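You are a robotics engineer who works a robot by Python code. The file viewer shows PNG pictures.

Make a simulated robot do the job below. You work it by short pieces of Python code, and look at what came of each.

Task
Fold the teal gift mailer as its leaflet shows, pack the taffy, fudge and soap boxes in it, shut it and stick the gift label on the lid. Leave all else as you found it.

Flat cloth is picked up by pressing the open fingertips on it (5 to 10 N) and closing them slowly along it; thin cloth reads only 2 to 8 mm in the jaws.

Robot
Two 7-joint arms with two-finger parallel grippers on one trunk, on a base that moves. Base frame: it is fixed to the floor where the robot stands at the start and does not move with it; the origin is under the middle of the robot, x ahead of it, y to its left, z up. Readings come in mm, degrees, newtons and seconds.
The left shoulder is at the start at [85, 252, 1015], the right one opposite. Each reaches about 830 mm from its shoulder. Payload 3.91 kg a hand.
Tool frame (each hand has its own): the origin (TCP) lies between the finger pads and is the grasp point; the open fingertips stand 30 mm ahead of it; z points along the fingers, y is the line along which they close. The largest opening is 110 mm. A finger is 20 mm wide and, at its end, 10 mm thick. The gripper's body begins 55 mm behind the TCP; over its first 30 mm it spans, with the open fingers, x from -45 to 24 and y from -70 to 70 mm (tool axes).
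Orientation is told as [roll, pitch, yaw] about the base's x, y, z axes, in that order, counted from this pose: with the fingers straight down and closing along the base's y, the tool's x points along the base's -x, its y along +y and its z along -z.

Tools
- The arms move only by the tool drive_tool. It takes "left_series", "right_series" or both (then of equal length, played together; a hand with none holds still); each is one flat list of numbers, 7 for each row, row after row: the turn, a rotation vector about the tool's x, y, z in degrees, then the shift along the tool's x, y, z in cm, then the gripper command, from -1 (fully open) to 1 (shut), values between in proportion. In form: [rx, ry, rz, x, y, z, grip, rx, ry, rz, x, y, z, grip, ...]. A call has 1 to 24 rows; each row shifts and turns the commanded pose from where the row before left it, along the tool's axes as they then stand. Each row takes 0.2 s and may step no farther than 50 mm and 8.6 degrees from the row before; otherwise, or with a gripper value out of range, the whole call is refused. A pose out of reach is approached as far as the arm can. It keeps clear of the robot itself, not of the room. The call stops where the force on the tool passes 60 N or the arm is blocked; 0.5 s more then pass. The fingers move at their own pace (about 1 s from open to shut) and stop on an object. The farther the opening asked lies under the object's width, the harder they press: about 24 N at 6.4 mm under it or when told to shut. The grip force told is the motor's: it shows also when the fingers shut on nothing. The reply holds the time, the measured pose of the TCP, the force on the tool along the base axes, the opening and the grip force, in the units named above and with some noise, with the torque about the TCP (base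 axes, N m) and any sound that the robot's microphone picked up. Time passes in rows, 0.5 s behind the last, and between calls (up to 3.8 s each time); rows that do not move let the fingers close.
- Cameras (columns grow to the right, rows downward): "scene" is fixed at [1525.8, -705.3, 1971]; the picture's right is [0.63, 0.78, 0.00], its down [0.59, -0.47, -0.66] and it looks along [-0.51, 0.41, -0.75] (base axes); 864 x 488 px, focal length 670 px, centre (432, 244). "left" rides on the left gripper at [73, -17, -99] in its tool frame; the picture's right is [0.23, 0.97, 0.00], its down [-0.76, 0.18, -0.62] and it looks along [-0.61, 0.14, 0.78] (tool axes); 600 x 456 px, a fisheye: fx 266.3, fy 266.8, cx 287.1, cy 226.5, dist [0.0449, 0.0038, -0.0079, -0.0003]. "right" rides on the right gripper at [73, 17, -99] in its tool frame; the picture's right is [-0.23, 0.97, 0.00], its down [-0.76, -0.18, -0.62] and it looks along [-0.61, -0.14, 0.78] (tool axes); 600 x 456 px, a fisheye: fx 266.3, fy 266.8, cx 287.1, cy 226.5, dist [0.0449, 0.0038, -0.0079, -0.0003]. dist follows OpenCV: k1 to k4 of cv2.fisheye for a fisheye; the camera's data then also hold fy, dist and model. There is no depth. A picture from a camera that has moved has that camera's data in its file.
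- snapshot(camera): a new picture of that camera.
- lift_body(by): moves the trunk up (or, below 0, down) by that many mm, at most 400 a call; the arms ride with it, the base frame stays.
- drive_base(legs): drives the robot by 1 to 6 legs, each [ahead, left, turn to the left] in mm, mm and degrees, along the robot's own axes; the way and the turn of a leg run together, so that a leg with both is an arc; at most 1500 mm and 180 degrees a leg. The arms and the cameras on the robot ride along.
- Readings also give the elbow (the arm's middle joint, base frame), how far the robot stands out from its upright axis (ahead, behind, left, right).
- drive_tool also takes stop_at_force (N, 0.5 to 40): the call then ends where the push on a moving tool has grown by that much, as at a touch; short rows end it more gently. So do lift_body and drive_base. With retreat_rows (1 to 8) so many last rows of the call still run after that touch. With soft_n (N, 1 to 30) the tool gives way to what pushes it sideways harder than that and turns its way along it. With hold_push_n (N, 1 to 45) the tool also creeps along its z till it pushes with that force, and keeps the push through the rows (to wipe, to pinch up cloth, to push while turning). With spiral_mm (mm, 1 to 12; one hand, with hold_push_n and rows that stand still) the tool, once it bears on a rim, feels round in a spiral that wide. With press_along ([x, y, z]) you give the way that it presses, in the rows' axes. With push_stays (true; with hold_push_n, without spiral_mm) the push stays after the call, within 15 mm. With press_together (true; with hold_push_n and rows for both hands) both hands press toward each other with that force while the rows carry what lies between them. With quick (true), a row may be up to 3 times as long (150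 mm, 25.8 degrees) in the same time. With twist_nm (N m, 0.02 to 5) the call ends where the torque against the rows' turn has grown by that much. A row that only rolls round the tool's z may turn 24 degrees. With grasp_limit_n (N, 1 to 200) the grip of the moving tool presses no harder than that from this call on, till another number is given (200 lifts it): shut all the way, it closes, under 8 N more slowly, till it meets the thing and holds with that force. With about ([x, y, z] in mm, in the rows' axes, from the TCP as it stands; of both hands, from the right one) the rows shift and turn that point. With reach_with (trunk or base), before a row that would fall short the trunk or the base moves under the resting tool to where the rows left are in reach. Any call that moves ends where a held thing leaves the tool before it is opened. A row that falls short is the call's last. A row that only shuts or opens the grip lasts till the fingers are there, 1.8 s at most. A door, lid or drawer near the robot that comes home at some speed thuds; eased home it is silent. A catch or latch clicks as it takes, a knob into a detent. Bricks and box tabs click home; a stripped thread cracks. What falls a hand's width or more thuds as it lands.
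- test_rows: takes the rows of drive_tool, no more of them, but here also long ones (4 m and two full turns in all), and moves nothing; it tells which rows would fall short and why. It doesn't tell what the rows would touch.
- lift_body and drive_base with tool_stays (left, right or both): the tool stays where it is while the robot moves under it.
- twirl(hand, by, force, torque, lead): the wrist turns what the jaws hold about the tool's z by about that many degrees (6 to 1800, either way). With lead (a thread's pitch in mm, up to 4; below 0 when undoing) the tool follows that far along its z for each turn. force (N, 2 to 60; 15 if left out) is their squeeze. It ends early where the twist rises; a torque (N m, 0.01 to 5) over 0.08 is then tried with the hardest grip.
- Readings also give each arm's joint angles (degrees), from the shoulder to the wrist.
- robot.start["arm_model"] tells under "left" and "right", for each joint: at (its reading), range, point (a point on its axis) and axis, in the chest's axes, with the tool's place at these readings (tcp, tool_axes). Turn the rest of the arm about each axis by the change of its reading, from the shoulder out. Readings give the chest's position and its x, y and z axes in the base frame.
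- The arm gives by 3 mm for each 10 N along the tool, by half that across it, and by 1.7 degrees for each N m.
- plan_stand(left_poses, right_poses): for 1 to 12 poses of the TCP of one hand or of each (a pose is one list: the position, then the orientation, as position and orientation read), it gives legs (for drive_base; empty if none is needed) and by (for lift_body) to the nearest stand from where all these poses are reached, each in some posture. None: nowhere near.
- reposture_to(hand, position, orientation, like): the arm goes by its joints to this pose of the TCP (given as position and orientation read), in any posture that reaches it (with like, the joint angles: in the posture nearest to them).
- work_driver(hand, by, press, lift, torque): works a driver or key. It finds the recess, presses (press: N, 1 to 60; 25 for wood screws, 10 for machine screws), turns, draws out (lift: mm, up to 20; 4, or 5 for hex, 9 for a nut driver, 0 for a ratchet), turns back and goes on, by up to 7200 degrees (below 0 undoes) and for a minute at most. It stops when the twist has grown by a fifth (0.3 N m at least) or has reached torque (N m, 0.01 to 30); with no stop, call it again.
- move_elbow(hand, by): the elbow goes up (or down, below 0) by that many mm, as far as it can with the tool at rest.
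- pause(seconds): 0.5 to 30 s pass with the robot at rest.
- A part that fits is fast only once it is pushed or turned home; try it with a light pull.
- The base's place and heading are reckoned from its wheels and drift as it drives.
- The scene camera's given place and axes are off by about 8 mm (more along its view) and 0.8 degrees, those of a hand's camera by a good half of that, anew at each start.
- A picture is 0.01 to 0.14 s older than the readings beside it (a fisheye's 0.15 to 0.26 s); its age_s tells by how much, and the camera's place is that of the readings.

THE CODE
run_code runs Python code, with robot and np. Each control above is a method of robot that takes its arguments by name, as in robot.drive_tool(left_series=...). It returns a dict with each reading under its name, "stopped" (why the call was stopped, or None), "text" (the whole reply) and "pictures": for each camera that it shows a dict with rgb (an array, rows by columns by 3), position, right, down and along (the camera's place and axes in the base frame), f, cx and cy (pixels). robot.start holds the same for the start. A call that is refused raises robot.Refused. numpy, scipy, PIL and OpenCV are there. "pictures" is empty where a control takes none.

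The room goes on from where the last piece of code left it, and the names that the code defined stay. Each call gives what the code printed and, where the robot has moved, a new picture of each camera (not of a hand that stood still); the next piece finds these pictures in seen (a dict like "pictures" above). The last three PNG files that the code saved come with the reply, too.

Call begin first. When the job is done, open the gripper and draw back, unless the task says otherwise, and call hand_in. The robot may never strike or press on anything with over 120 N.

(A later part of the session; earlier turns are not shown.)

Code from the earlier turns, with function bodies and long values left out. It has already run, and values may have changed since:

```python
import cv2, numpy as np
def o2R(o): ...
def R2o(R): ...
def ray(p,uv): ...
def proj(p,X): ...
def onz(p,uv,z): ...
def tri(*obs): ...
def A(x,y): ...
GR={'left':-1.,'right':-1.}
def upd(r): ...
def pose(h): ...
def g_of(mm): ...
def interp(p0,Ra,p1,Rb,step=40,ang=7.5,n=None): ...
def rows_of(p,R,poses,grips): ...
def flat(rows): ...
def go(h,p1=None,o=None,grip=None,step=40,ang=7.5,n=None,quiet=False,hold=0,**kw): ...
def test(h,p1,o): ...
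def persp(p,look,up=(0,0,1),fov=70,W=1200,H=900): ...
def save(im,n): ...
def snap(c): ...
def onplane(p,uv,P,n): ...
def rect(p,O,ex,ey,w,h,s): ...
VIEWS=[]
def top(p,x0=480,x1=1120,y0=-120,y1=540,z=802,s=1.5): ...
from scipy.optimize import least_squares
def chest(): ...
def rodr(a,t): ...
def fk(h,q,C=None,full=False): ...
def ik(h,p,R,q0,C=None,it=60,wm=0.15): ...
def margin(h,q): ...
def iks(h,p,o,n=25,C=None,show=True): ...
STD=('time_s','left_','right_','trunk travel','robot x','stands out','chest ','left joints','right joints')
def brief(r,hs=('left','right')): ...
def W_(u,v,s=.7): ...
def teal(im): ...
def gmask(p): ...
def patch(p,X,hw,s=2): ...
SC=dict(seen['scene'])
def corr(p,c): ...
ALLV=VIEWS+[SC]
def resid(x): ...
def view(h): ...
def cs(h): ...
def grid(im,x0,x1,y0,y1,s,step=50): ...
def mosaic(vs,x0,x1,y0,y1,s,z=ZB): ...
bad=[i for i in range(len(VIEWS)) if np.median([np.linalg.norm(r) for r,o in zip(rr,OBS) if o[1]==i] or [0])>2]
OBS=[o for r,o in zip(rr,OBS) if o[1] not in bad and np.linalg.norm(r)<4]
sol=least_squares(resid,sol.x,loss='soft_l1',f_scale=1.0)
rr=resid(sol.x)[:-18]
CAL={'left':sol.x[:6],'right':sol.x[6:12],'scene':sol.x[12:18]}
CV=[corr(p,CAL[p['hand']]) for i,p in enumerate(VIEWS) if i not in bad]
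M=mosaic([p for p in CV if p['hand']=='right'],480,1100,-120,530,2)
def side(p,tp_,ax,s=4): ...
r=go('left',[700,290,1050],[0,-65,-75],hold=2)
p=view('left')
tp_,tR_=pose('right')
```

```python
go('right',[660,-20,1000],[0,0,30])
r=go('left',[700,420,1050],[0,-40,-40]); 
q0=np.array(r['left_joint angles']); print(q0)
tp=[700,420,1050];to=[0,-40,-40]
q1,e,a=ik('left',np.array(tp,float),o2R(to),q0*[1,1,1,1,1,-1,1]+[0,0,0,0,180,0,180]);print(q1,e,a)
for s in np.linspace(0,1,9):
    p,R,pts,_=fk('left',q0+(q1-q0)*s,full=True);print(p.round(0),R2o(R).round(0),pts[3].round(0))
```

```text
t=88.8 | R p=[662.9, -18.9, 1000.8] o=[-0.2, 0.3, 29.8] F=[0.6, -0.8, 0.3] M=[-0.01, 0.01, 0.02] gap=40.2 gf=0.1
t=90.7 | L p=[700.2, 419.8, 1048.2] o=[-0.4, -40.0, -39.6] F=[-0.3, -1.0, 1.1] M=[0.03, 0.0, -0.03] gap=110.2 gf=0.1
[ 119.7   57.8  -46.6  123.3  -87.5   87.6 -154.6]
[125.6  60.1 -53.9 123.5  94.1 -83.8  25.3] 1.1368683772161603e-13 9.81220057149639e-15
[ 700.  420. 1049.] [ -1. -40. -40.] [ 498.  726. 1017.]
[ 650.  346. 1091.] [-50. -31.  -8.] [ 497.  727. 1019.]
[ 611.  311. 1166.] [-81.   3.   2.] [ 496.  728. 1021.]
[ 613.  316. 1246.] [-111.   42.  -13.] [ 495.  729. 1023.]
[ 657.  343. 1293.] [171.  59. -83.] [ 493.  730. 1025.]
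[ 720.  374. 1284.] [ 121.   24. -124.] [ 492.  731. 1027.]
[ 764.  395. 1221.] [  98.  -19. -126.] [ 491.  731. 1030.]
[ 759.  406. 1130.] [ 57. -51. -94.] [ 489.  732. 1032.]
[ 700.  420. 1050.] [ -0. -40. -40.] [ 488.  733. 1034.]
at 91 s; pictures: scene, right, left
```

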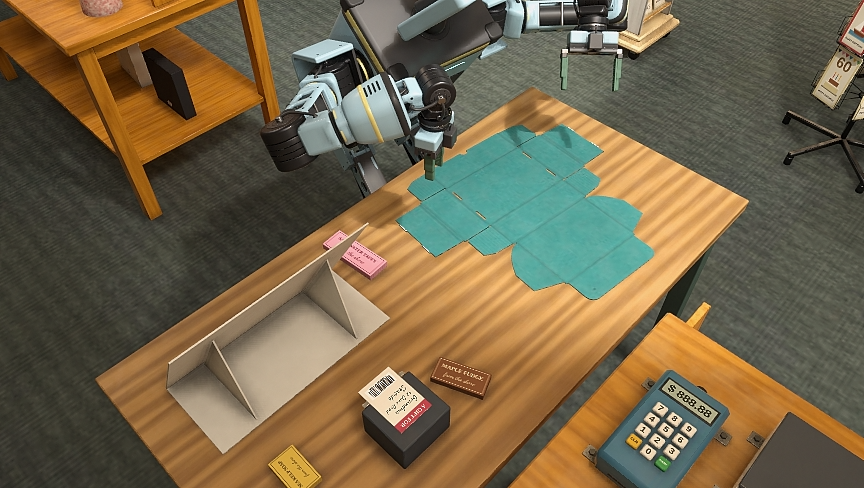

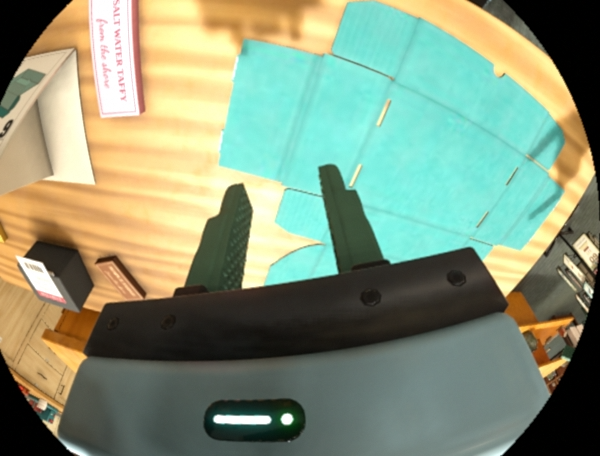

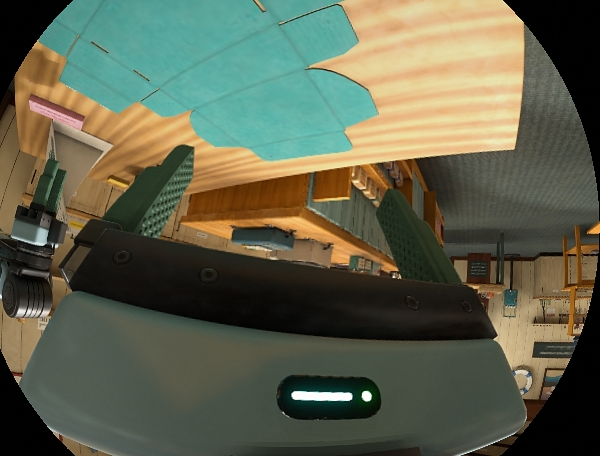

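```python
qa=np.array([120,62,-55,105,-87,35,-140.]); pa,Ra=fk('left',qa); print(pa,R2o(Ra))
r=upd(robot.reposture_to(hand='left',position=pa.tolist(),orientation=R2o(Ra).tolist(),like=qa.tolist())); print(r['left_joint angles'])
qb=qa*[1,1,1,1,1,-1,1]+[0,0,0,0,180,0,180]
r=upd(robot.reposture_to(hand='left',position=pa.tolist(),orientation=R2o(Ra).tolist(),like=qb.tolist())); print(r['left_joint angles'])
r=go('left',[680,400,980],[0,0,0]); print(r['left_joint angles'])
```

```text
[ 832.5  451.2 1156.5] [-82.  -52.4  41.7]
[116.9, 60.9, -51.1, 105.0, -88.2, 36.7, -140.0]
[122.6, 62.3, -57.3, 104.7, 93.7, -34.8, 40.4]
t=101.5 | L p=[679.7, 399.1, 980.6] o=[0.0, 0.1, -0.1] F=[-0.7, 0.6, 0.8] M=[0.06, 0.01, 0.0] gap=110.2 gf=0.0
[139.5, 44.1, -80.5, 111.1, 107.4, -104.3, 69.7]
at 102 s; pictures: scene, left
```

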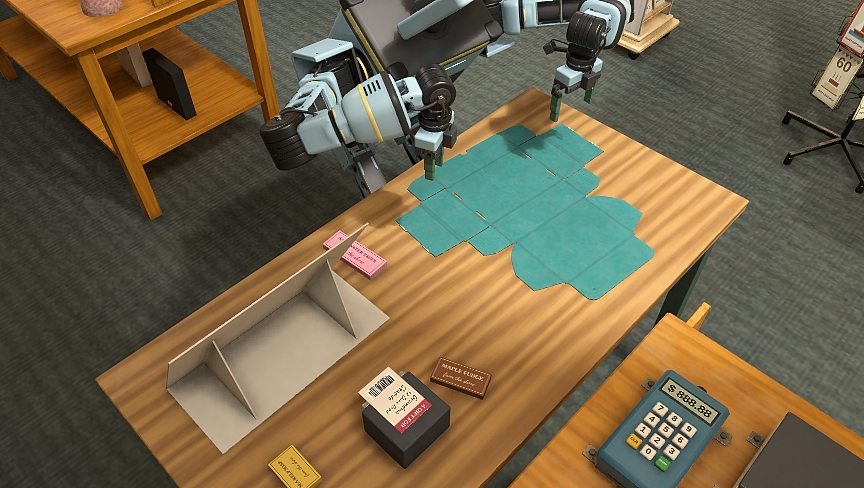

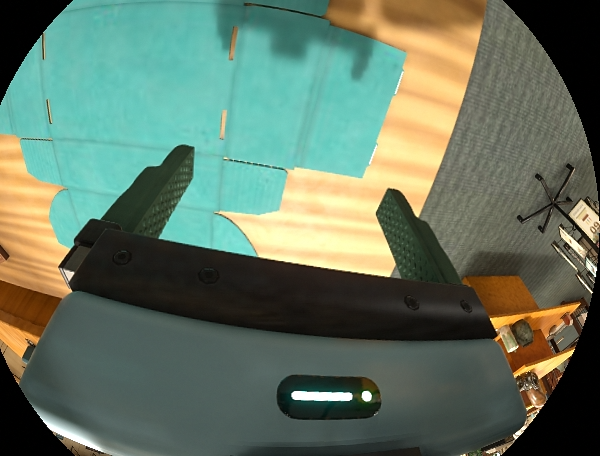

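```python
ZT=800.; TH=1.5
BX={'x':662.2,'y':209.0,'yaw':1.35}
def BR(): return rodr([0,0,1],np.radians(BX['yaw']))
def B(X,Y=None,Z=None):
    v=np.array(X,float) if Y is None else np.array([X,Y,Z],float)
    return v@BR().T+np.array([BX['x'],BX['y'],ZT])
def Bi(p): return (np.array(p,float)-np.array([BX['x'],BX['y'],ZT]))@BR()
def BO(o): return BR()@o2R(o)
def rectp(x0,x1,y0,y1): return [(x0,y0),(x1,y0),(x1,y1),(x0,y1)]
PAN={'base':(None,None,None,rectp(-82.2,82.2,-130.5,130.5)),
 'front':('base',(-82.2,0),(0,1,0),[(-82.2,-126),(-82.2,126),(-161.2,126),(-161.2,11),(-151,5),(-151,-5),(-161.2,-11),(-161.2,-126)]),
 'back':('base',(82.2,0),(0,-1,0),rectp(82.2,163.2,-126,126)),
 'lid':('back',(163.2,0),(0,-1,0),rectp(163.2,323.2,-117.7,117.7)),
 'tuck':('lid',(323.2,0),(0,-1,0),[(323.2,-113),(378,-113),(391,-107),(396.7,-94),(396.7,94),(391,107),(378,113),(323.2,113)])}
for s,n in((1,'L'),(-1,'R')):
    m=lambda P:[(x,s*y) for x,y in P]
    PAN['ef'+n]=('front',(0,s*126),(s,0,0),m([(-84.5,126),(-84.5,202.5),(-143,202.5),(-156.5,178),(-159,126)]))
    PAN['eb'+n]=('back',(0,s*126),(s,0,0),m([(84.5,126),(84.5,202.5),(143,202.5),(156.5,178),(160,126)]))
    PAN['wing'+n]=('lid',(0,s*117.7),(s,0,0),m([(164.5,117.7),(169,137),(186,157),(232,188.2),(291,188.2),(317,117.7)]))
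    PAN['side'+n]=('base',(0,s*130.5),(s,0,0),m(rectp(-82.2,82.2,130.5,208)))
    PAN['sp'+n]=('side'+n,(0,s*208),(s,0,0),m(rectp(-78.5,78.5,208,216)))
    PAN['in'+n]=('sp'+n,(0,s*216),(s,0,0),m([(-78.5,216),(-76,292.5),(-57,292.5),(-57,295.5),(-29,295.5),(-29,292.5),(29,292.5),(29,295.5),(57,295.5),(57,292.5),(76,292.5),(78.5,216)]))
ANG={k:0. for k in PAN}
def pT(n,A):
    par,h,ax,_=PAN[n]
    if par is None: return np.eye(3),np.array([0,0,TH/2])
    R,t=pT(par,A); Q=rodr(np.array(ax,float),np.radians(A[n])); P=np.array([h[0],h[1],0.])
    return R@Q,t+R@(P-Q@P)
def ppt(n,X,Y,Z=0,A=None):
    R,t=pT(n,A or ANG); return R@np.array([X,Y,Z],float)+t
def poly(n,A=None):
    R,t=pT(n,A or ANG); P=np.array(PAN[n][3],float); return np.c_[P,np.zeros(len(P))]@R.T+t
def dense(P,k=8): return np.vstack([a+(b-a)*np.linspace(0,1,k,endpoint=False)[:,None] for a,b in zip(P,np.roll(P,-1,0))])
def overlay(p,A=None,crop=None,s=2,only=None):
    im=p['rgb']; x0,y0,x1,y1=crop or (0,0,im.shape[1],im.shape[0])
    im=cv2.resize(np.ascontiguousarray(im[y0:y1,x0:x1]),None,fx=s,fy=s,interpolation=cv2.INTER_CUBIC)
    for n in (PAN if only is None else only):
        uv=(proj(p,B(dense(poly(n,A))))+.5-[x0,y0])*s-.5
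        for a,b in zip(uv,np.roll(uv,-1,0)):
            if np.linalg.norm(a-b)<150*s: cv2.line(im,tuple(np.round(a*8).astype(int).tolist()),tuple(np.round(b*8).astype(int).tolist()),(255,0,255),1,cv2.LINE_AA,3)
    return im
def tipT(tip,R,off=(0,0,30)): return np.array(tip,float)-R@np.array(off,float)
def goB(h,tip,o,**kw):
    R=BO(o) if np.ndim(o)==1 else BR()@o; return go(h,tipT(B(tip),R),R,**kw)
def testB(h,tip,o):
    R=BO(o) if np.ndim(o)==1 else BR()@o; return test(h,tipT(B(tip),R),R)
def tipB(h): p,R=pose(h); return Bi(p+R@[0,0,30])
save(overlay(cs('scene'),crop=(370,90,690,320),s=4),'a.png')
for o in([0,0,0],[0,0,45],[0,0,90],[0,-20,0]):
    print(o,testB('right',[-172,-50,1],o))
for o in([0,0,0],[0,0,-90]):
    print(o,testB('left',[40,60,1],o))
```

```text
[0, 0, 0] every row is in reach
[0, 0, 45] every row is in reach
[0, 0, 90] every row is in reach
[0, -20, 0] right hand would fall short: row 1 (row 1: joint 4 at its end (1 is at the shoulder); short by 119.0 mm and 14.0 degrees; the last pose is in reach with the trunk moved by 100.0 mm; with reach_with the robot looks for a place from which the rows are in reach)
[0, 0, 0] every row is in reach
[0, 0, -90] every row is in reach
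at 102 s; pictures: scene, a.png
```

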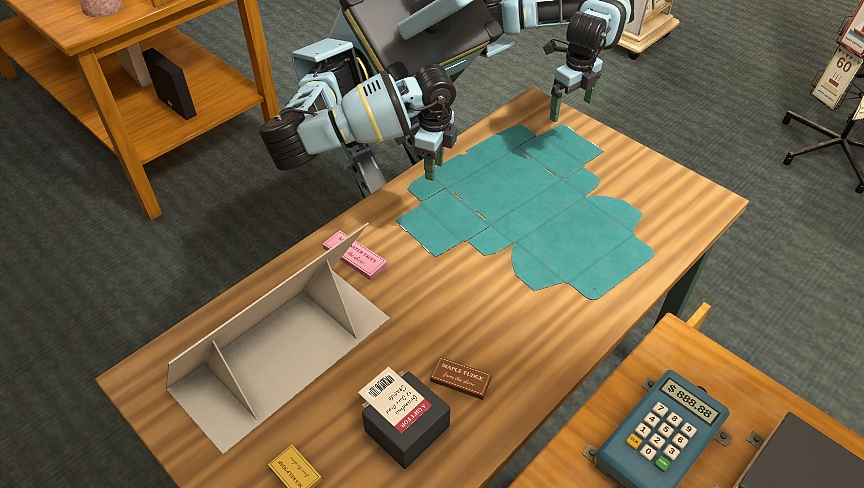

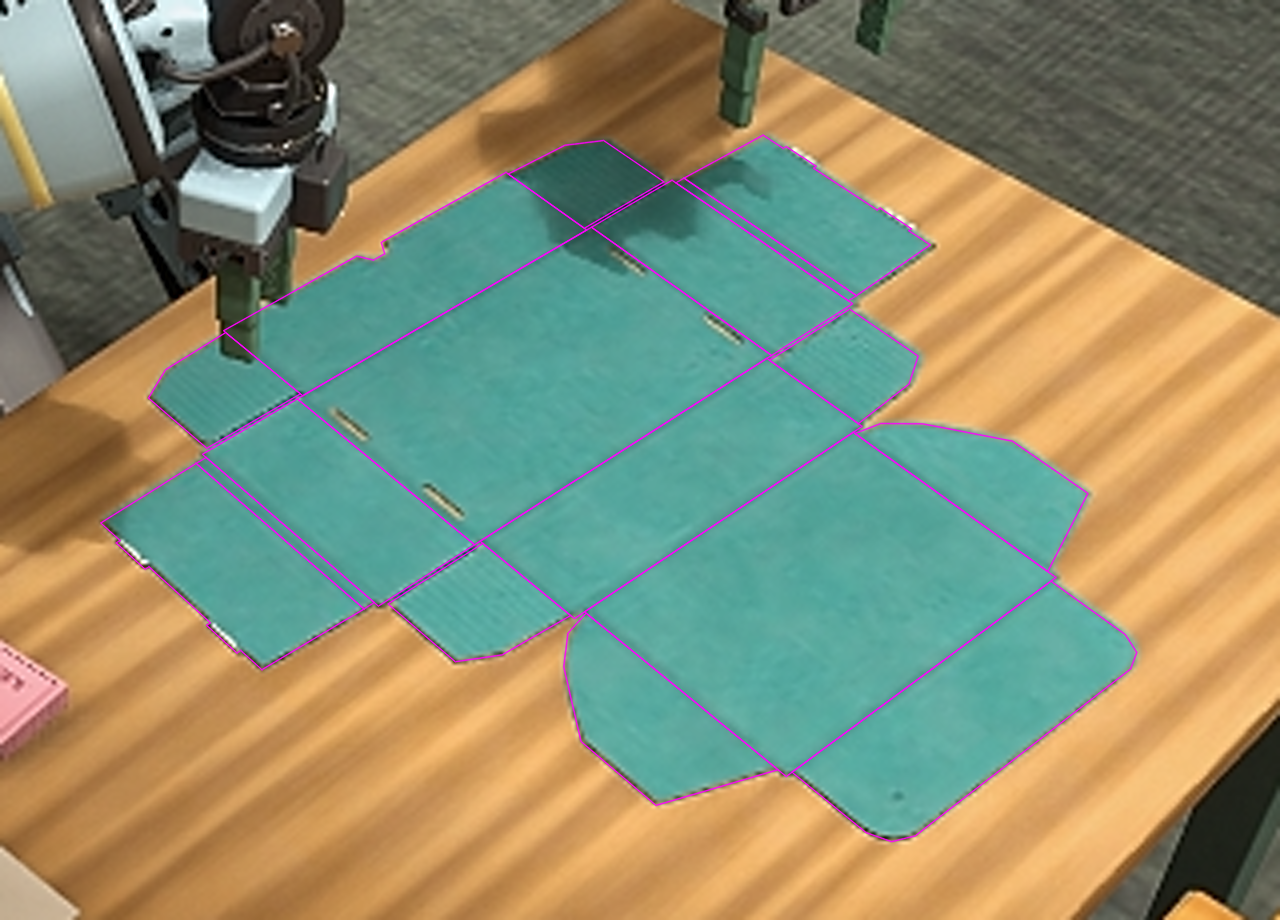

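```python
goB('left',[45,45,60],[0,0,0],grip=100)
goB('left',[45,45,8],[0,0,0],step=20)
r=goB('left',[45,45,-4],[0,0,0],step=1,stop_at_force=3); print(tipB('left'))
r=upd(robot.drive_tool(left_series=[0,0,0,0,0,0,GR['left']]*6,hold_push_n=15,push_stays=True)); brief(r,('left',)); print(tipB('left'))
goB('right',[-178,-60,80],[0,0,0],grip=0)
goB('right',[-178,-60,8],[0,0,0],step=20)
r=goB('right',[-178,-60,-4],[0,0,0],step=1,stop_at_force=3); print(tipB('right')); brief(r)
```

```text
t=103.0 | L p=[707.9, 255.9, 890.4] o=[0.2, 0.1, 1.5] F=[0.6, -0.2, 0.5] M=[0.0, 0.0, -0.02] gap=100.0 gf=0.0
t=104.1 | L p=[704.5, 254.0, 838.3] o=[-0.4, -0.4, 1.5] F=[0.6, -0.1, -0.5] M=[0.0, 0.02, 0.01] gap=100.0 gf=0.0
t=106.2 | L p=[705.2, 256.5, 833.0] o=[-0.1, 0.1, 1.0] F=[0.2, 0.4, 1.5] M=[0.01, -0.01, -0.01] gap=99.9 gf=0.0
   >> stopped in row 8 (left hand): the force on the tool changed by as much as was asked; the commanded pose now lies on the row's line, as far along as the tool got
[44.1 46.4  3. ]
t=107.8 | L p=[705.1, 256.4, 832.9] o=[0.0, -0.4, 1.0] F=[1.3, -0.1, 15.6] M=[0.11, 0.06, -0.02] gap=99.9 gf=0.1
[44.2 46.4  2.9]
t=109.2 | R p=[539.7, 94.7, 937.2] o=[-0.3, 0.2, 10.3] F=[0.1, 0.5, 0.4] M=[0.0, -0.05, 0.04] gap=0.0 gf=19.1
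   >> right hand out of reach, approached as far as the arm can: row 5 (row 5: the arm would meet the robot's body; short by 5.0 mm and 1.0 degrees)
t=111.2 | R p=[484.0, 147.2, 838.1] o=[0.5, -0.4, 1.2] F=[0.1, 0.5, -0.7] M=[-0.02, 0.02, 0.02] gap=0.0 gf=18.3
t=114.1 | R p=[486.6, 144.5, 830.4] o=[0.0, 0.1, 1.3] F=[-0.3, -0.6, -0.2] M=[0.01, 0.03, -0.01] gap=0.0 gf=18.9
   >> stopped in row 12 (right hand): the force on the tool changed by as much as was asked; the commanded pose now lies on the row's line, as far along as the tool got
[-177.1  -60.3    0.4]
t=114.1 | L p=[705.1, 256.4, 832.9] o=[0.0, -0.4, 1.0] F=[1.9, 0.1, 14.5] M=[0.09, 0.02, 0.02] gap=99.9 gf=0.1 | R p=[486.6, 144.5, 830.4] o=[0.0, 0.1, 1.3] F=[-0.3, -0.6, -0.2] M=[0.01, 0.03, -0.01] gap=0.0 gf=18.9
   >> stopped in row 12 (right hand): the force on the tool changed by as much as was asked; the commanded pose now lies on the row's line, as far along as the tool got
at 114 s; pictures: scene, right, left
```

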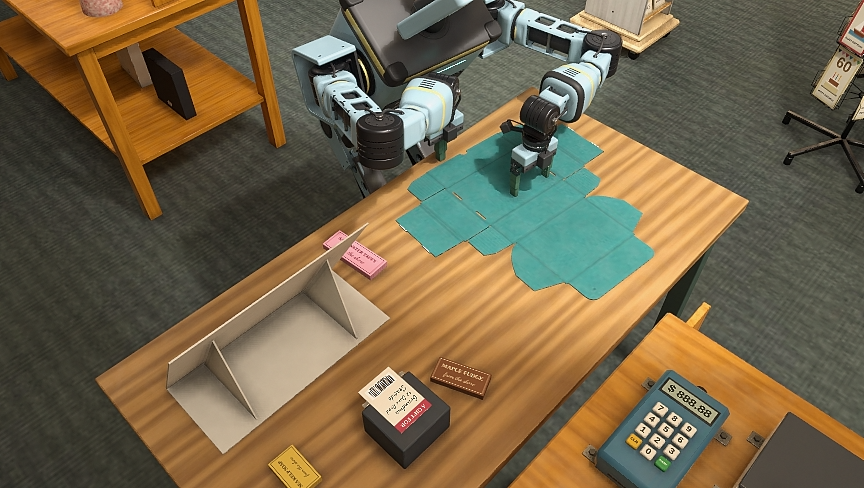

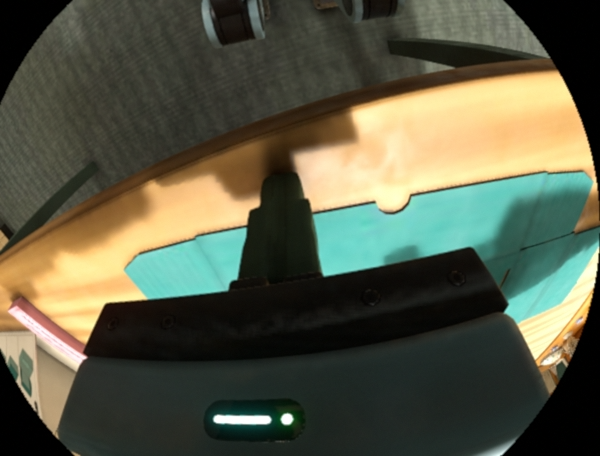

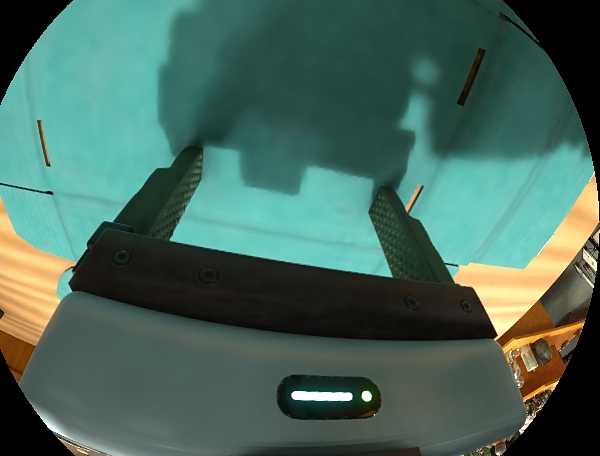

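```python
class Short(Exception): pass
def chk(r):
    if 'out of reach' in r['text'] or 'blocked' in (r['stopped'] or ''):
        brief(r); raise Short('fell short')
def go(h,p1=None,o=None,grip=None,step=40,ang=7.5,n=None,quiet=False,hold=0,**kw):
    p0,Ra=pose(h)
    p1=p0 if p1 is None else np.array(p1,float)
    Rb=Ra if o is None else (np.array(o) if np.ndim(o)==2 else o2R(o))
    if grip is not None: GR[h]=g_of(grip)
    ps=interp(p0,Ra,p1,Rb,step,ang,n); ps+= [ps[-1]]*hold
    return run(h,ps,GR[h],quiet,**kw)
def bb(r,hs):
    s='t=%.1f'%r['time_s']
    for h in hs:
        p,R=pose(h)
        s+=' | %s tipB=%s o=%s F=%s M=%s gap=%s gf=%s'%(h[0].upper(),tipB(h),R2o(BR().T@R),r[h+'_contact_force'],r[h+'_moment'],r[h+'_finger_gap'],r[h+'_grip_force'])
    ex_=[l.replace('the force on the tool changed by as much as was asked; the commanded pose now lies on the row\'s line, as far along as the tool got','touch') for l in r['text'].split('\n') if not l.startswith(STD)]
    if ex_: s+='\n   >> '+' / '.join(ex_)
    print(s)
def run(h,ps,grips=None,quiet=False,**kw):
    p0,Ra=pose(h)
    rows=rows_of(p0,Ra,ps,GR[h] if grips is None else grips); GR[h]=rows[-1][6]
    for i in range(0,len(rows),24):
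        r=upd(robot.drive_tool(**{h+'_series':flat(rows[i:i+24])},**kw)); chk(r)
        if r['stopped']: break
    if not quiet: bb(r,(h,))
    return r
def rel(h,d,n=None,step=40,**kw):
    p,R=pose(h); return go(h,p+BR()@np.array(d,float),R,n=n,step=step,**kw)
def tdir(h,d): return [float(x) for x in pose(h)[1].T@BR()@np.array(d,float)]
r=rel('right',[12,0,0],step=1,stop_at_force=3)
r=rel('right',[1.4,0,15],n=12,hold_push_n=4,press_along=tdir('right',[1,0,0])); bb(r,('left',))
```

```text
t=115.6 | R tipB=[-174.2  -61.6   -0.2] o=[ 0.   0.2 -0.1] F=[0.1, 0.1, 0.4] M=[0.0, 0.04, -0.01] gap=0.0 gf=18.7
   >> stopped in row 5 (right hand): touch
t=118.3 | R tipB=[-159.6  -60.5   16.3] o=[ 0.   0.2 -0.1] F=[-0.2, -0.3, 0.8] M=[-0.01, -0.01, 0.01] gap=0.0 gf=17.9
t=118.3 | L tipB=[44.2 46.4  2.9] o=[ 0.  -0.4 -0.4] F=[1.4, -0.3, 14.8] M=[0.1, 0.05, -0.01] gap=99.9 gf=0.0
at 118 s; pictures: scene, right
```

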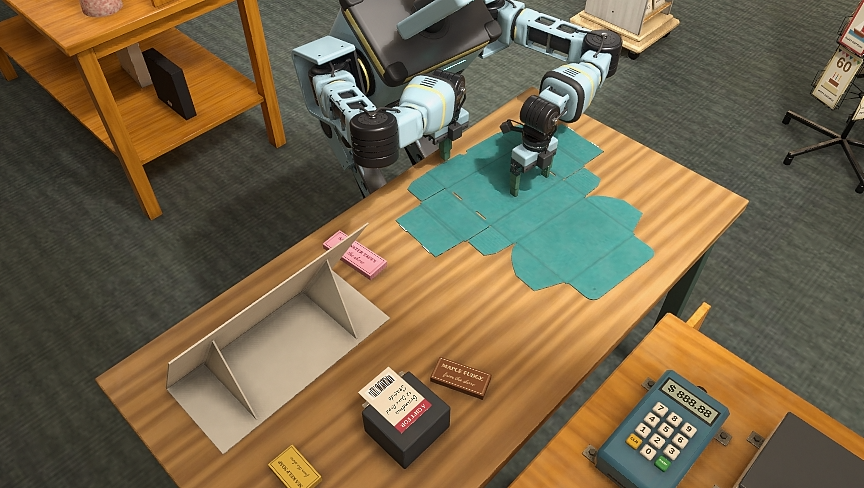

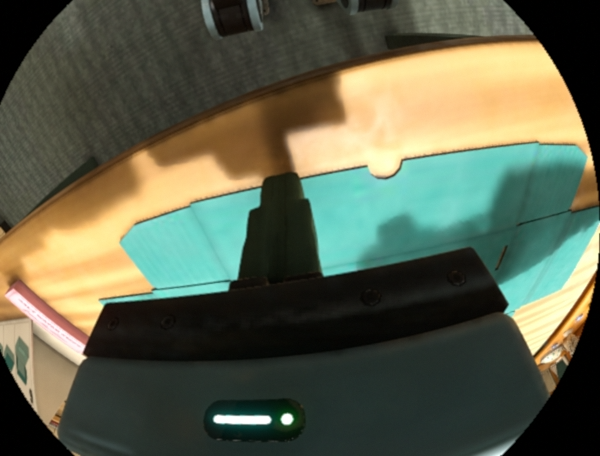

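```python
goB('right',[-176,-60,16],[0,0,0])
goB('right',[-176,-60,4],[0,0,0],step=4)
for i in range(3):
    goB('right',[-174,-60,0.9],[0,0,0],step=1)
    if abs(tipB('right')[2]-0.9)<.4: break
r=rel('right',[0,0,0],n=8,hold_push_n=4,press_along=tdir('right',[1,0,0])); bb(r,('left',))
```

```text
t=119.0 | R tipB=[-175.4  -61.4   15.7] o=[ 0.  0. -0.] F=[0.5, 0.3, -0.2] M=[0.02, -0.04, -0.01] gap=0.0 gf=18.6
t=119.9 | R tipB=[-175.3  -58.4    3.7] o=[-0.   0.1 -0.1] F=[-0.6, -0.2, -0.5] M=[-0.02, -0.01, -0.04] gap=0.0 gf=18.5
t=120.9 | R tipB=[-174.7  -60.6   -0.6] o=[-0.   0.1 -0.1] F=[-0.4, 0.1, 0.1] M=[0.02, -0.02, 0.0] gap=0.0 gf=18.8
t=121.6 | R tipB=[-175.3  -60.5    1.9] o=[-0.   0.1 -0.1] F=[0.2, -0.1, -0.1] M=[0.02, 0.01, -0.02] gap=0.0 gf=18.7
t=122.2 | R tipB=[-172.9  -59.8    2.6] o=[-0.   0.1 -0.1] F=[-0.9, 0.4, 0.8] M=[0.0, -0.03, -0.01] gap=0.0 gf=18.3
t=124.0 | R tipB=[-167.2  -58.5    1.9] o=[-0.  -0.2  0.2] F=[-2.2, -0.1, -0.4] M=[0.04, 0.01, -0.01] gap=0.0 gf=18.9
t=124.0 | L tipB=[44.2 46.4  2.9] o=[ 0.  -0.4 -0.4] F=[1.5, -1.4, 14.6] M=[0.14, 0.02, 0.01] gap=99.7 gf=0.2
at 124 s; pictures: scene, right
```

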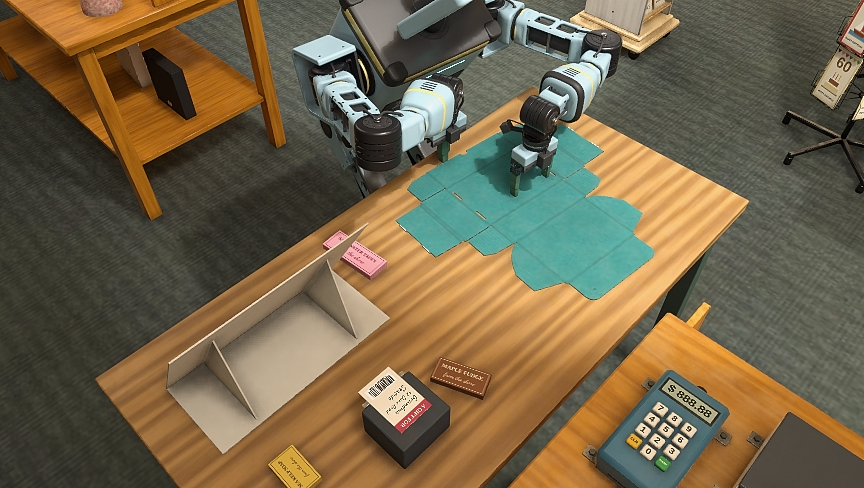

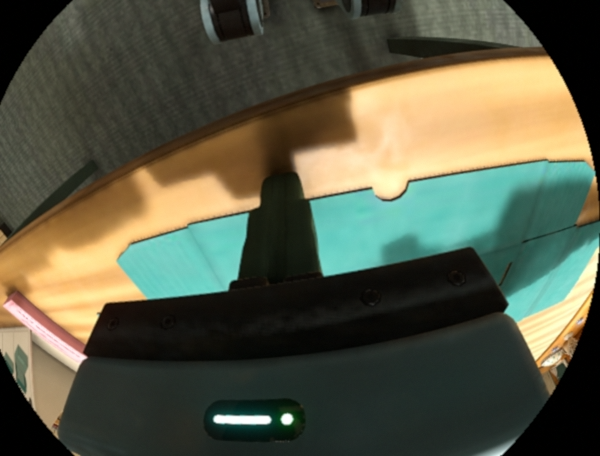

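```python
p=view('right')
im=overlay(p,crop=(150,110,480,280),s=4)
tp_,tR_=pose('right')
cn=np.array([[10,-10,30],[10,10,30],[-10,10,30],[-10,-10,30.]])@tR_.T+tp_
uv=(proj(p,cn)+.5-[150,110])*4
cv2.polylines(im,[uv.astype(np.int32)],True,(255,255,0),1)
save(im,'a.png')
save(overlay(view('left'),s=2),'b.png')
for i in range(4):
    r=upd(robot.pause(seconds=.5)); bb(r,('right',))
```

```text
t=124.5 | R tipB=[-167.2  -58.5    1.9] o=[-0.  -0.2  0.2] F=[-2.5, 0.5, -1.1] M=[-0.02, 0.02, -0.01] gap=0.0 gf=19.0
t=125.0 | R tipB=[-167.2  -58.5    1.9] o=[-0.  -0.2  0.2] F=[-2.8, 1.0, 0.1] M=[-0.01, 0.08, -0.01] gap=0.0 gf=19.1
t=125.5 | R tipB=[-167.2  -58.5    1.9] o=[-0.  -0.2  0.2] F=[-2.2, -0.4, 0.2] M=[0.01, 0.06, -0.03] gap=0.0 gf=18.8
t=126.0 | R tipB=[-167.2  -58.5    1.9] o=[-0.  -0.2  0.2] F=[-2.1, -0.2, 0.4] M=[-0.03, 0.07, -0.02] gap=0.0 gf=19.5
at 126 s; pictures: scene, a.png, b.png
```

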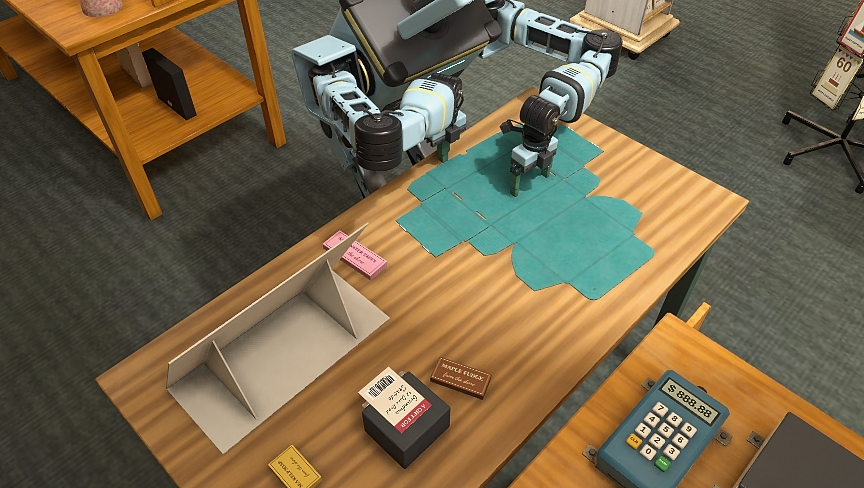

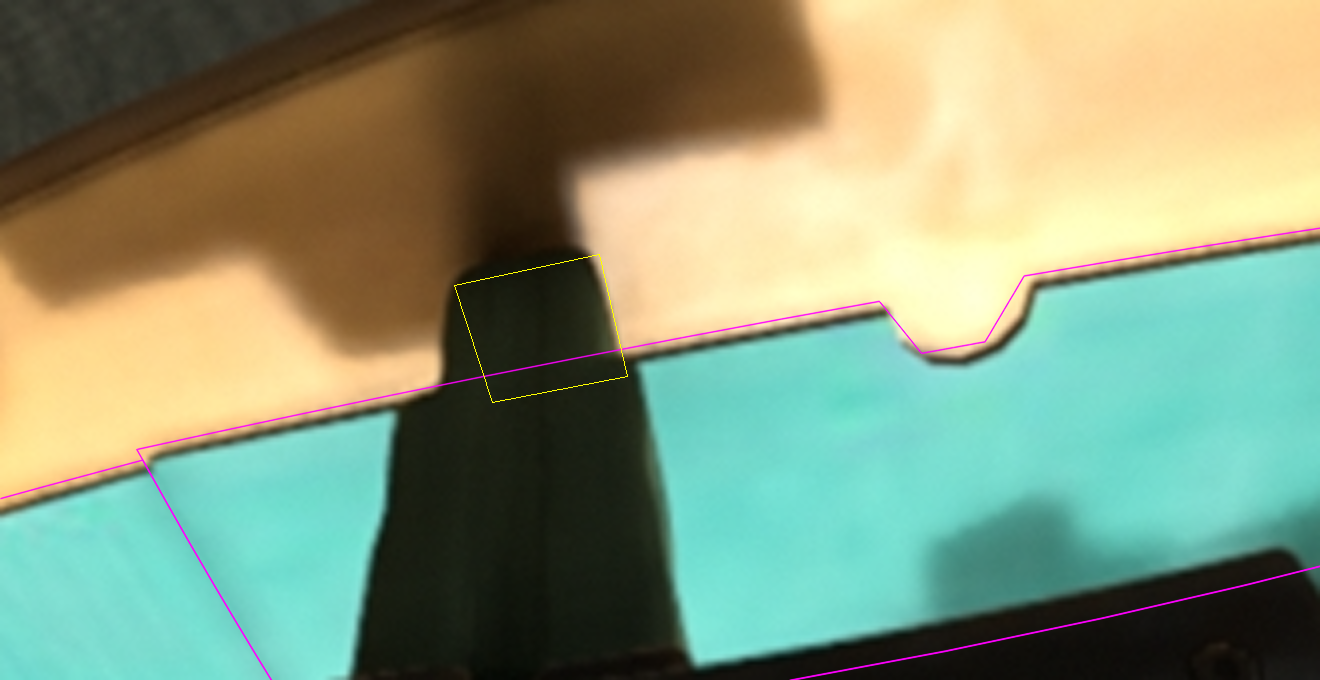

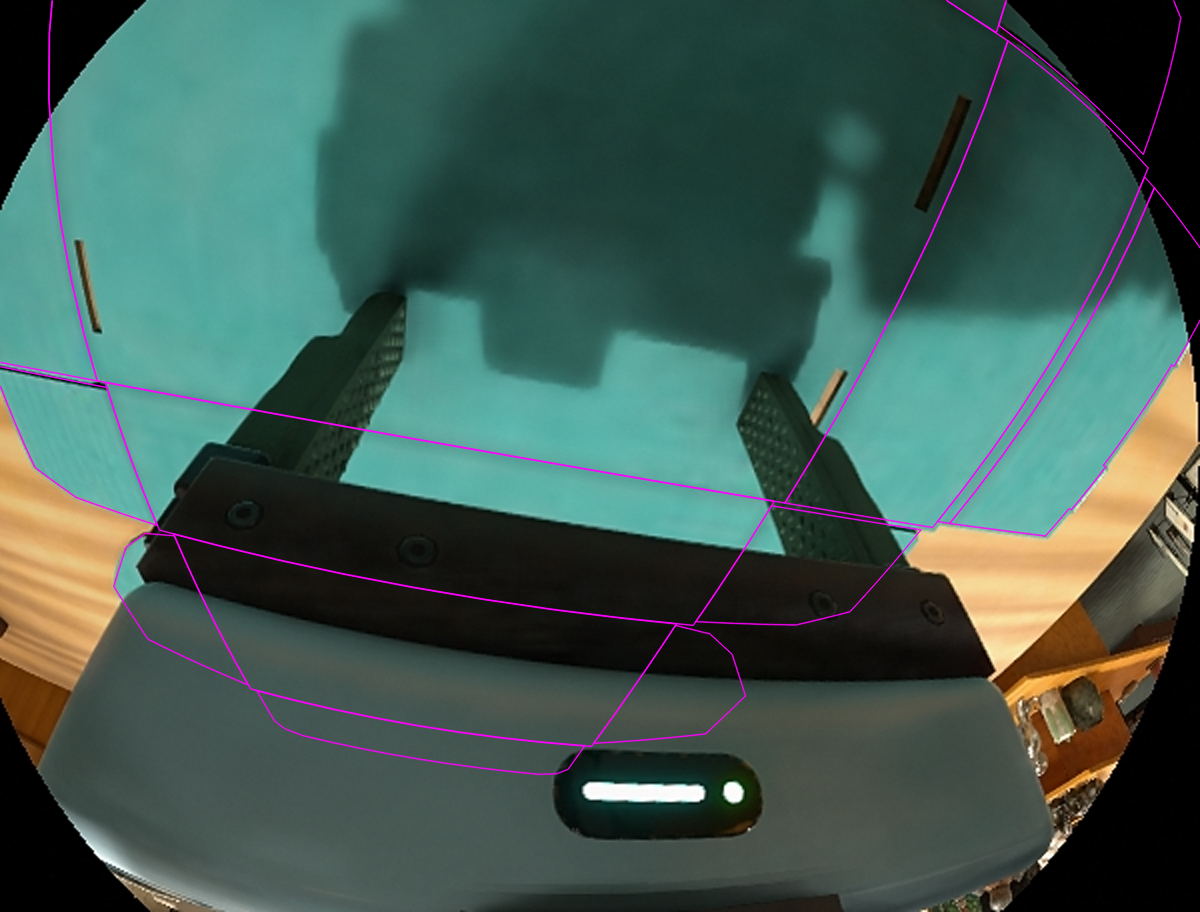

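```python
p0,R=pose('right')
ps=[(p0,R)]*4+[(p0+BR()@np.array([z*z/160,0,z]),R) for z in np.linspace(1,15,12)]
r=run('right',ps,hold_push_n=5,press_along=tdir('right',[1,0,0])); bb(r,('left',))
```

```text
t=129.6 | R tipB=[-152.4  -59.5   15.7] o=[ 0.  -0.3  0. ] F=[0.1, 0.4, 0.2] M=[0.04, 0.02, 0.01] gap=0.0 gf=19.2
t=129.6 | L tipB=[44.3 46.4  2.9] o=[ 0.  -0.4 -0.2] F=[3.2, 1.7, 15.0] M=[0.07, -0.01, -0.01] gap=99.6 gf=0.0
at 130 s; pictures: scene, right
```

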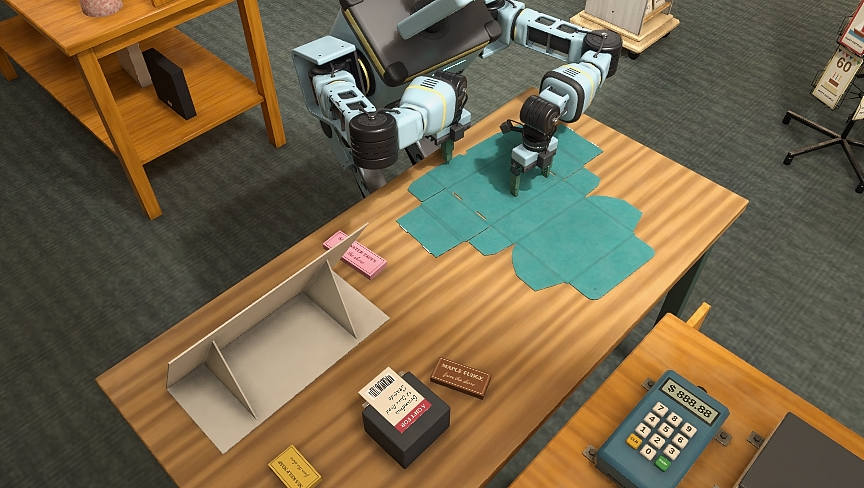

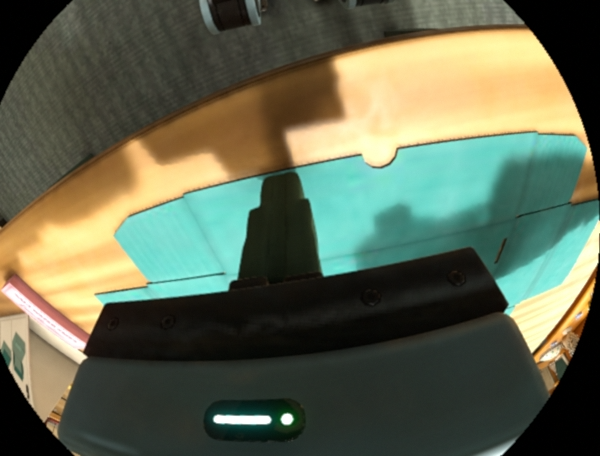

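```python
from scipy.ndimage import map_coordinates
def edgepts(p,panels,A=None,srch=5):
    T=teal(p['rgb']); G=gmask(p); out=[]
    br=p['rgb'].astype(float).sum(2)
    for n in panels:
        P=np.array(PAN[n][3],float)
        for a,b in zip(P,np.roll(P,-1,0)):
            L=np.linalg.norm(b-a)
            if L<25: continue
            for s in np.arange(5,L-4,7)/L:
                q=a+(b-a)*s; q2=q+(b-a)/L
                uv,uv2=proj(p,B(np.array([ppt(n,*q,A=A),ppt(n,*q2,A=A)])))
                if not(8<uv[0]<T.shape[1]-8 and 8<uv[1]<T.shape[0]-8) or not G[int(uv[1]),int(uv[0])]: continue
                t=(uv2-uv)/np.linalg.norm(uv2-uv); nn=np.array([-t[1],t[0]])
                d=np.arange(-srch,srch+.01,.25); S_=uv+d[:,None]*nn
                v=map_coordinates(T,[S_[:,1],S_[:,0]],order=1,mode='nearest'); bb_=map_coordinates(br,[S_[:,1],S_[:,0]],order=1,mode='nearest')
                if min(bb_[0],bb_[-1])<170: continue
                if v[0]<v[-1]: v=v[::-1];d=d[::-1]
                if v[0]>.12 and v[-1]<-.02:
                    k=np.where(v<(v[0]+v[-1])/2)[0][0]; out.append((n,q,nn,uv+nn*(d[k]+d[k-1])/2))
    return out
def fitbox(views,panels=None,free=(),pose_free=True,its=3,srch=6,verbose=True):
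    panels=panels or list(PAN)
    for it in range(its):
        E=[(p,edgepts(p,panels,srch=srch if it==0 else 4)) for p in views]
        x0=np.r_[[BX['x'],BX['y'],BX['yaw']],[ANG[k] for k in free]]
        def setx(x):
            if pose_free: BX['x'],BX['y'],BX['yaw']=map(float,x[:3])
            for k,v in zip(free,x[3:]): ANG[k]=float(v)
        def f(x):
            setx(x); T={n:pT(n,ANG) for n in panels}; r=[]
            for p,e in E:
                if not e: continue
                X=B(np.array([T[n][0]@np.r_[q,0]+T[n][1] for n,q,_,_ in e]))
                r+=list(((proj(p,X)-np.array([z[3] for z in e]))*np.array([z[2] for z in e])).sum(1))
            return np.r_[r,(x-x0)*.02]
        s=least_squares(f,x0,loss='soft_l1',f_scale=.7); r=f(s.x)
    if verbose: print('fit',{k:round(v,2) for k,v in BX.items()},{k:round(ANG[k],1) for k in free},'n',[len(e) for _,e in E],'med',np.median(np.abs(r)).round(2))
b0=dict(BX)
fitbox([corr(SC,CAL['scene'])]); BX.update(b0)
fitbox(CV[:3]+CV[10:]); BX.update(b0)
fitbox([view('scene')])
fitbox([view('scene'),view('left'),view('right')])
```

```text
fit {'x': 662.41, 'y': 211.29, 'yaw': 1.11} {} n [268] med 0.13
fit {'x': 663.15, 'y': 209.73, 'yaw': 1.35} {} n [136, 144, 109, 108, 116, 103, 67, 90, 94, 124, 61, 85] med 0.63
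fit {'x': 662.95, 'y': 210.87, 'yaw': 1.38} {} n [237] med 0.13
fit {'x': 664.34, 'y': 211.15, 'yaw': 1.42} {} n [239, 32, 33] med 0.44
at 130 s; pictures: none, as the robot has not moved
```

```python
SCP={k:np.array(v) for k,v in corr(SC,CAL['scene']).items() if k in('position','right','down','along')}
def reg_scene(bs,bh):
    Q=rodr([0,0,1],np.radians(bh['yaw']-bs['yaw']))
    SCP['position']=Q@(SCP['position']-[bs['x'],bs['y'],0])+[bh['x'],bh['y'],0]
    for k in('right','down','along'): SCP[k]=Q@SCP[k]
reg_scene({'x':662.41,'y':211.29,'yaw':1.11},{'x':663.15,'y':209.73,'yaw':1.35})
def view(h):
    p=dict(robot.snapshot(camera=h)['pictures'][h])
    if h=='scene': p.update(SCP); return p
    p=corr(p,CAL[h]); p['hand']=h; p['tp'],p['tR']=pose(h); return p
fitbox([view('scene')])
goB('right',[-176,-50,16],[0,0,0])
goB('right',[-175,-50,5],[0,0,0],step=4)
rel('right',[0,0,-8],step=1,stop_at_force=4)
r=rel('right',[0,0,0],n=10,hold_push_n=4,press_along=tdir('right',[1,0,0]))
```

```text
fit {'x': 663.71, 'y': 209.34, 'yaw': 1.62} {} n [237] med 0.14
t=130.4 | R tipB=[-176.3  -50.3   16.5] o=[-0.1 -0.1  0.1] F=[-0.6, -0.4, -0.5] M=[0.02, 0.0, 0.01] gap=0.0 gf=18.9
t=131.6 | R tipB=[-175.1  -49.1    4.9] o=[-0.1  0.   0.1] F=[-0.4, 1.5, -0.2] M=[0.0, -0.04, 0.0] gap=0.0 gf=18.4
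t=133.6 | R tipB=[-175.1  -49.4    0.1] o=[-0.1 -0.1  0.1] F=[1.6, 0.0, 1.6] M=[-0.02, 0.01, 0.01] gap=0.0 gf=19.2
   >> stopped in row 7 (right hand): touch
t=135.8 | R tipB=[-168.8  -50.7    1.6] o=[0.  0.4 0.3] F=[-3.9, 0.2, 0.3] M=[0.0, 0.13, 0.03] gap=0.0 gf=18.8
at 136 s; pictures: scene, right
```

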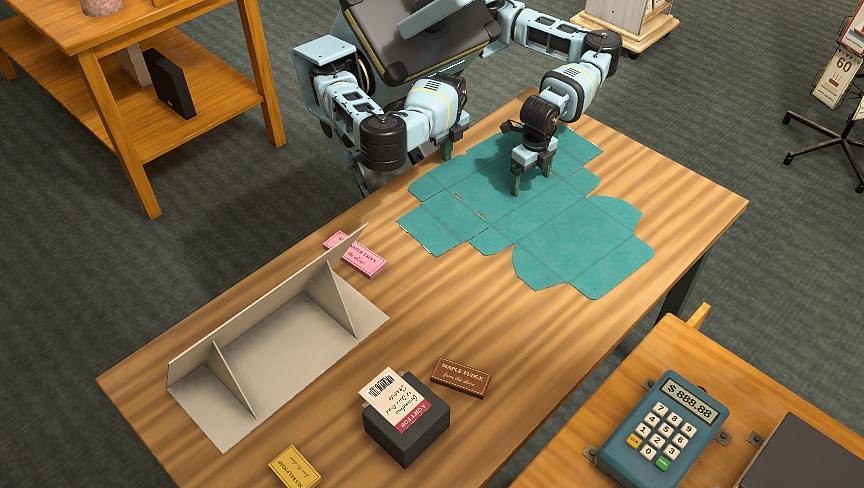

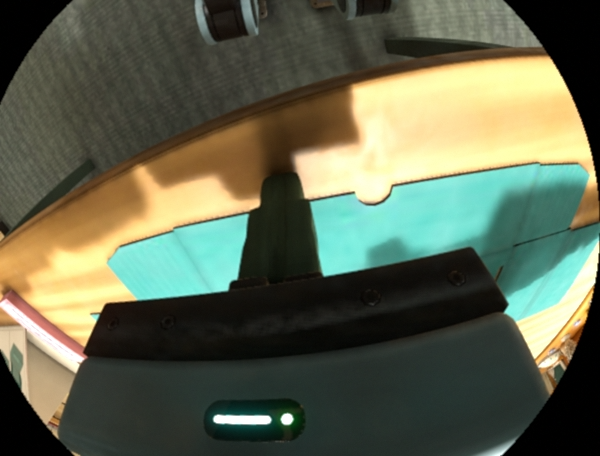

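```python
def lastpic(r,h):
    p=dict(r['pictures'][h])
    if h=='scene': p.update(SCP); return p
    p=corr(p,CAL[h]); p['hand']=h; return p
ims=[]
for i in range(3):
    r=rel('right',[0.3+0.3*i,0,3],n=2,hold=2)
    ims.append(overlay(view('right'),crop=(60,110,600,310),s=2,only=['front','efL','efR']))
    if r['right_contact_force'][0]>-1: break
save(np.vstack(ims),'a.png')
```

```text
t=136.7 | R tipB=[-169.1  -50.7    3. ] o=[-0.1  0.1  0.1] F=[-3.1, -0.7, -1.1] M=[-0.01, 0.08, 0.0] gap=0.0 gf=19.1
t=137.6 | R tipB=[-167.2  -49.5    5.2] o=[-0.1  0.   0.2] F=[-0.6, -0.1, -0.2] M=[0.03, 0.02, 0.02] gap=0.0 gf=18.6
at 138 s; pictures: scene, right, a.png
```

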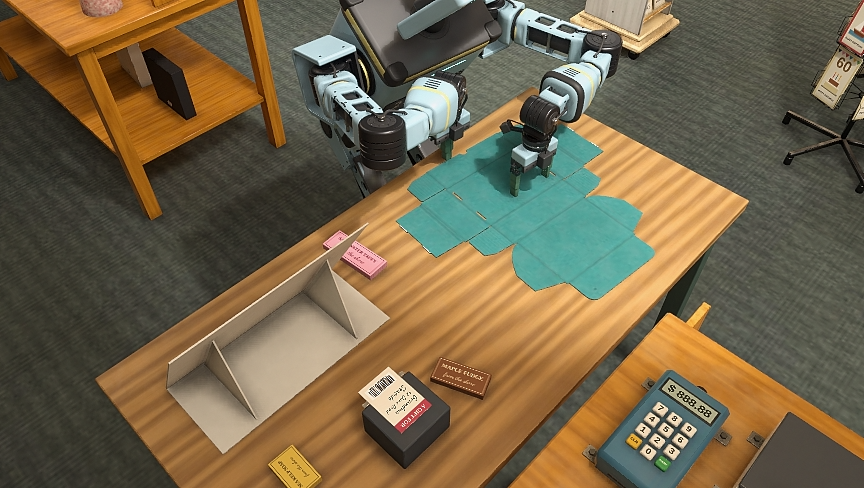

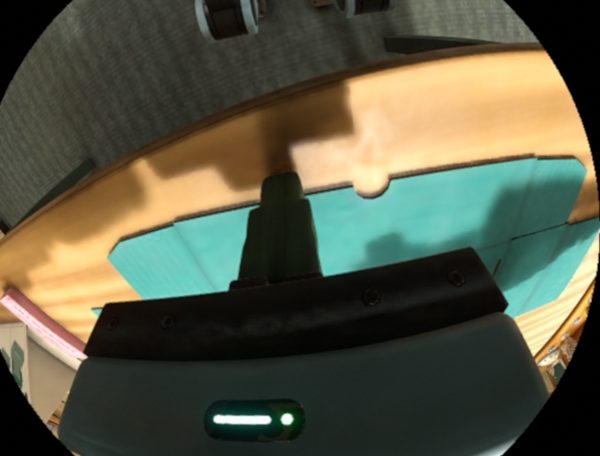

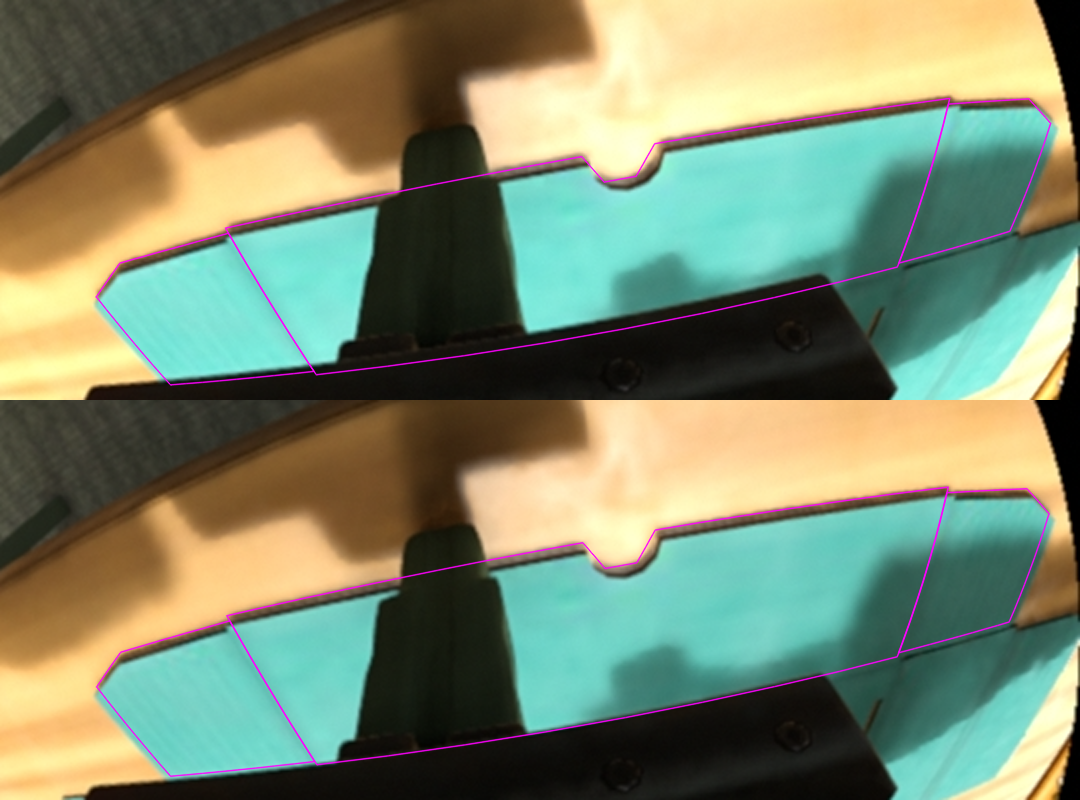

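```python
ims=[]
rel('right',[-7,0,0],n=3)
rel('right',[0,0,-8],step=1,stop_at_force=4)
ims.append(overlay(view('right'),crop=(60,110,600,310),s=2,only=['front','efL','efR']))
r=rel('right',[0,0,0],n=10,hold_push_n=6,press_along=tdir('right',[1,0,0]))
ims.append(overlay(view('right'),crop=(60,110,600,310),s=2,only=['front','efL','efR']))
save(np.vstack(ims),'a.png')
```

```text
t=138.5 | R tipB=[-173.7  -50.     6.6] o=[-0.1 -0.1  0.2] F=[-0.1, -0.7, 0.1] M=[0.03, 0.02, 0.02] gap=0.0 gf=19.0
t=140.8 | R tipB=[-175.3  -50.     0.6] o=[-0.1  0.   0.2] F=[0.4, 0.0, 0.3] M=[-0.01, 0.0, 0.0] gap=0.0 gf=18.8
   >> stopped in row 8 (right hand): touch
t=142.9 | R tipB=[-169.4  -49.7   -0.3] o=[-0.1  0.4  0.2] F=[-6.1, -0.1, 0.3] M=[-0.01, 0.11, 0.01] gap=0.0 gf=18.8
at 143 s; pictures: scene, right, a.png
```

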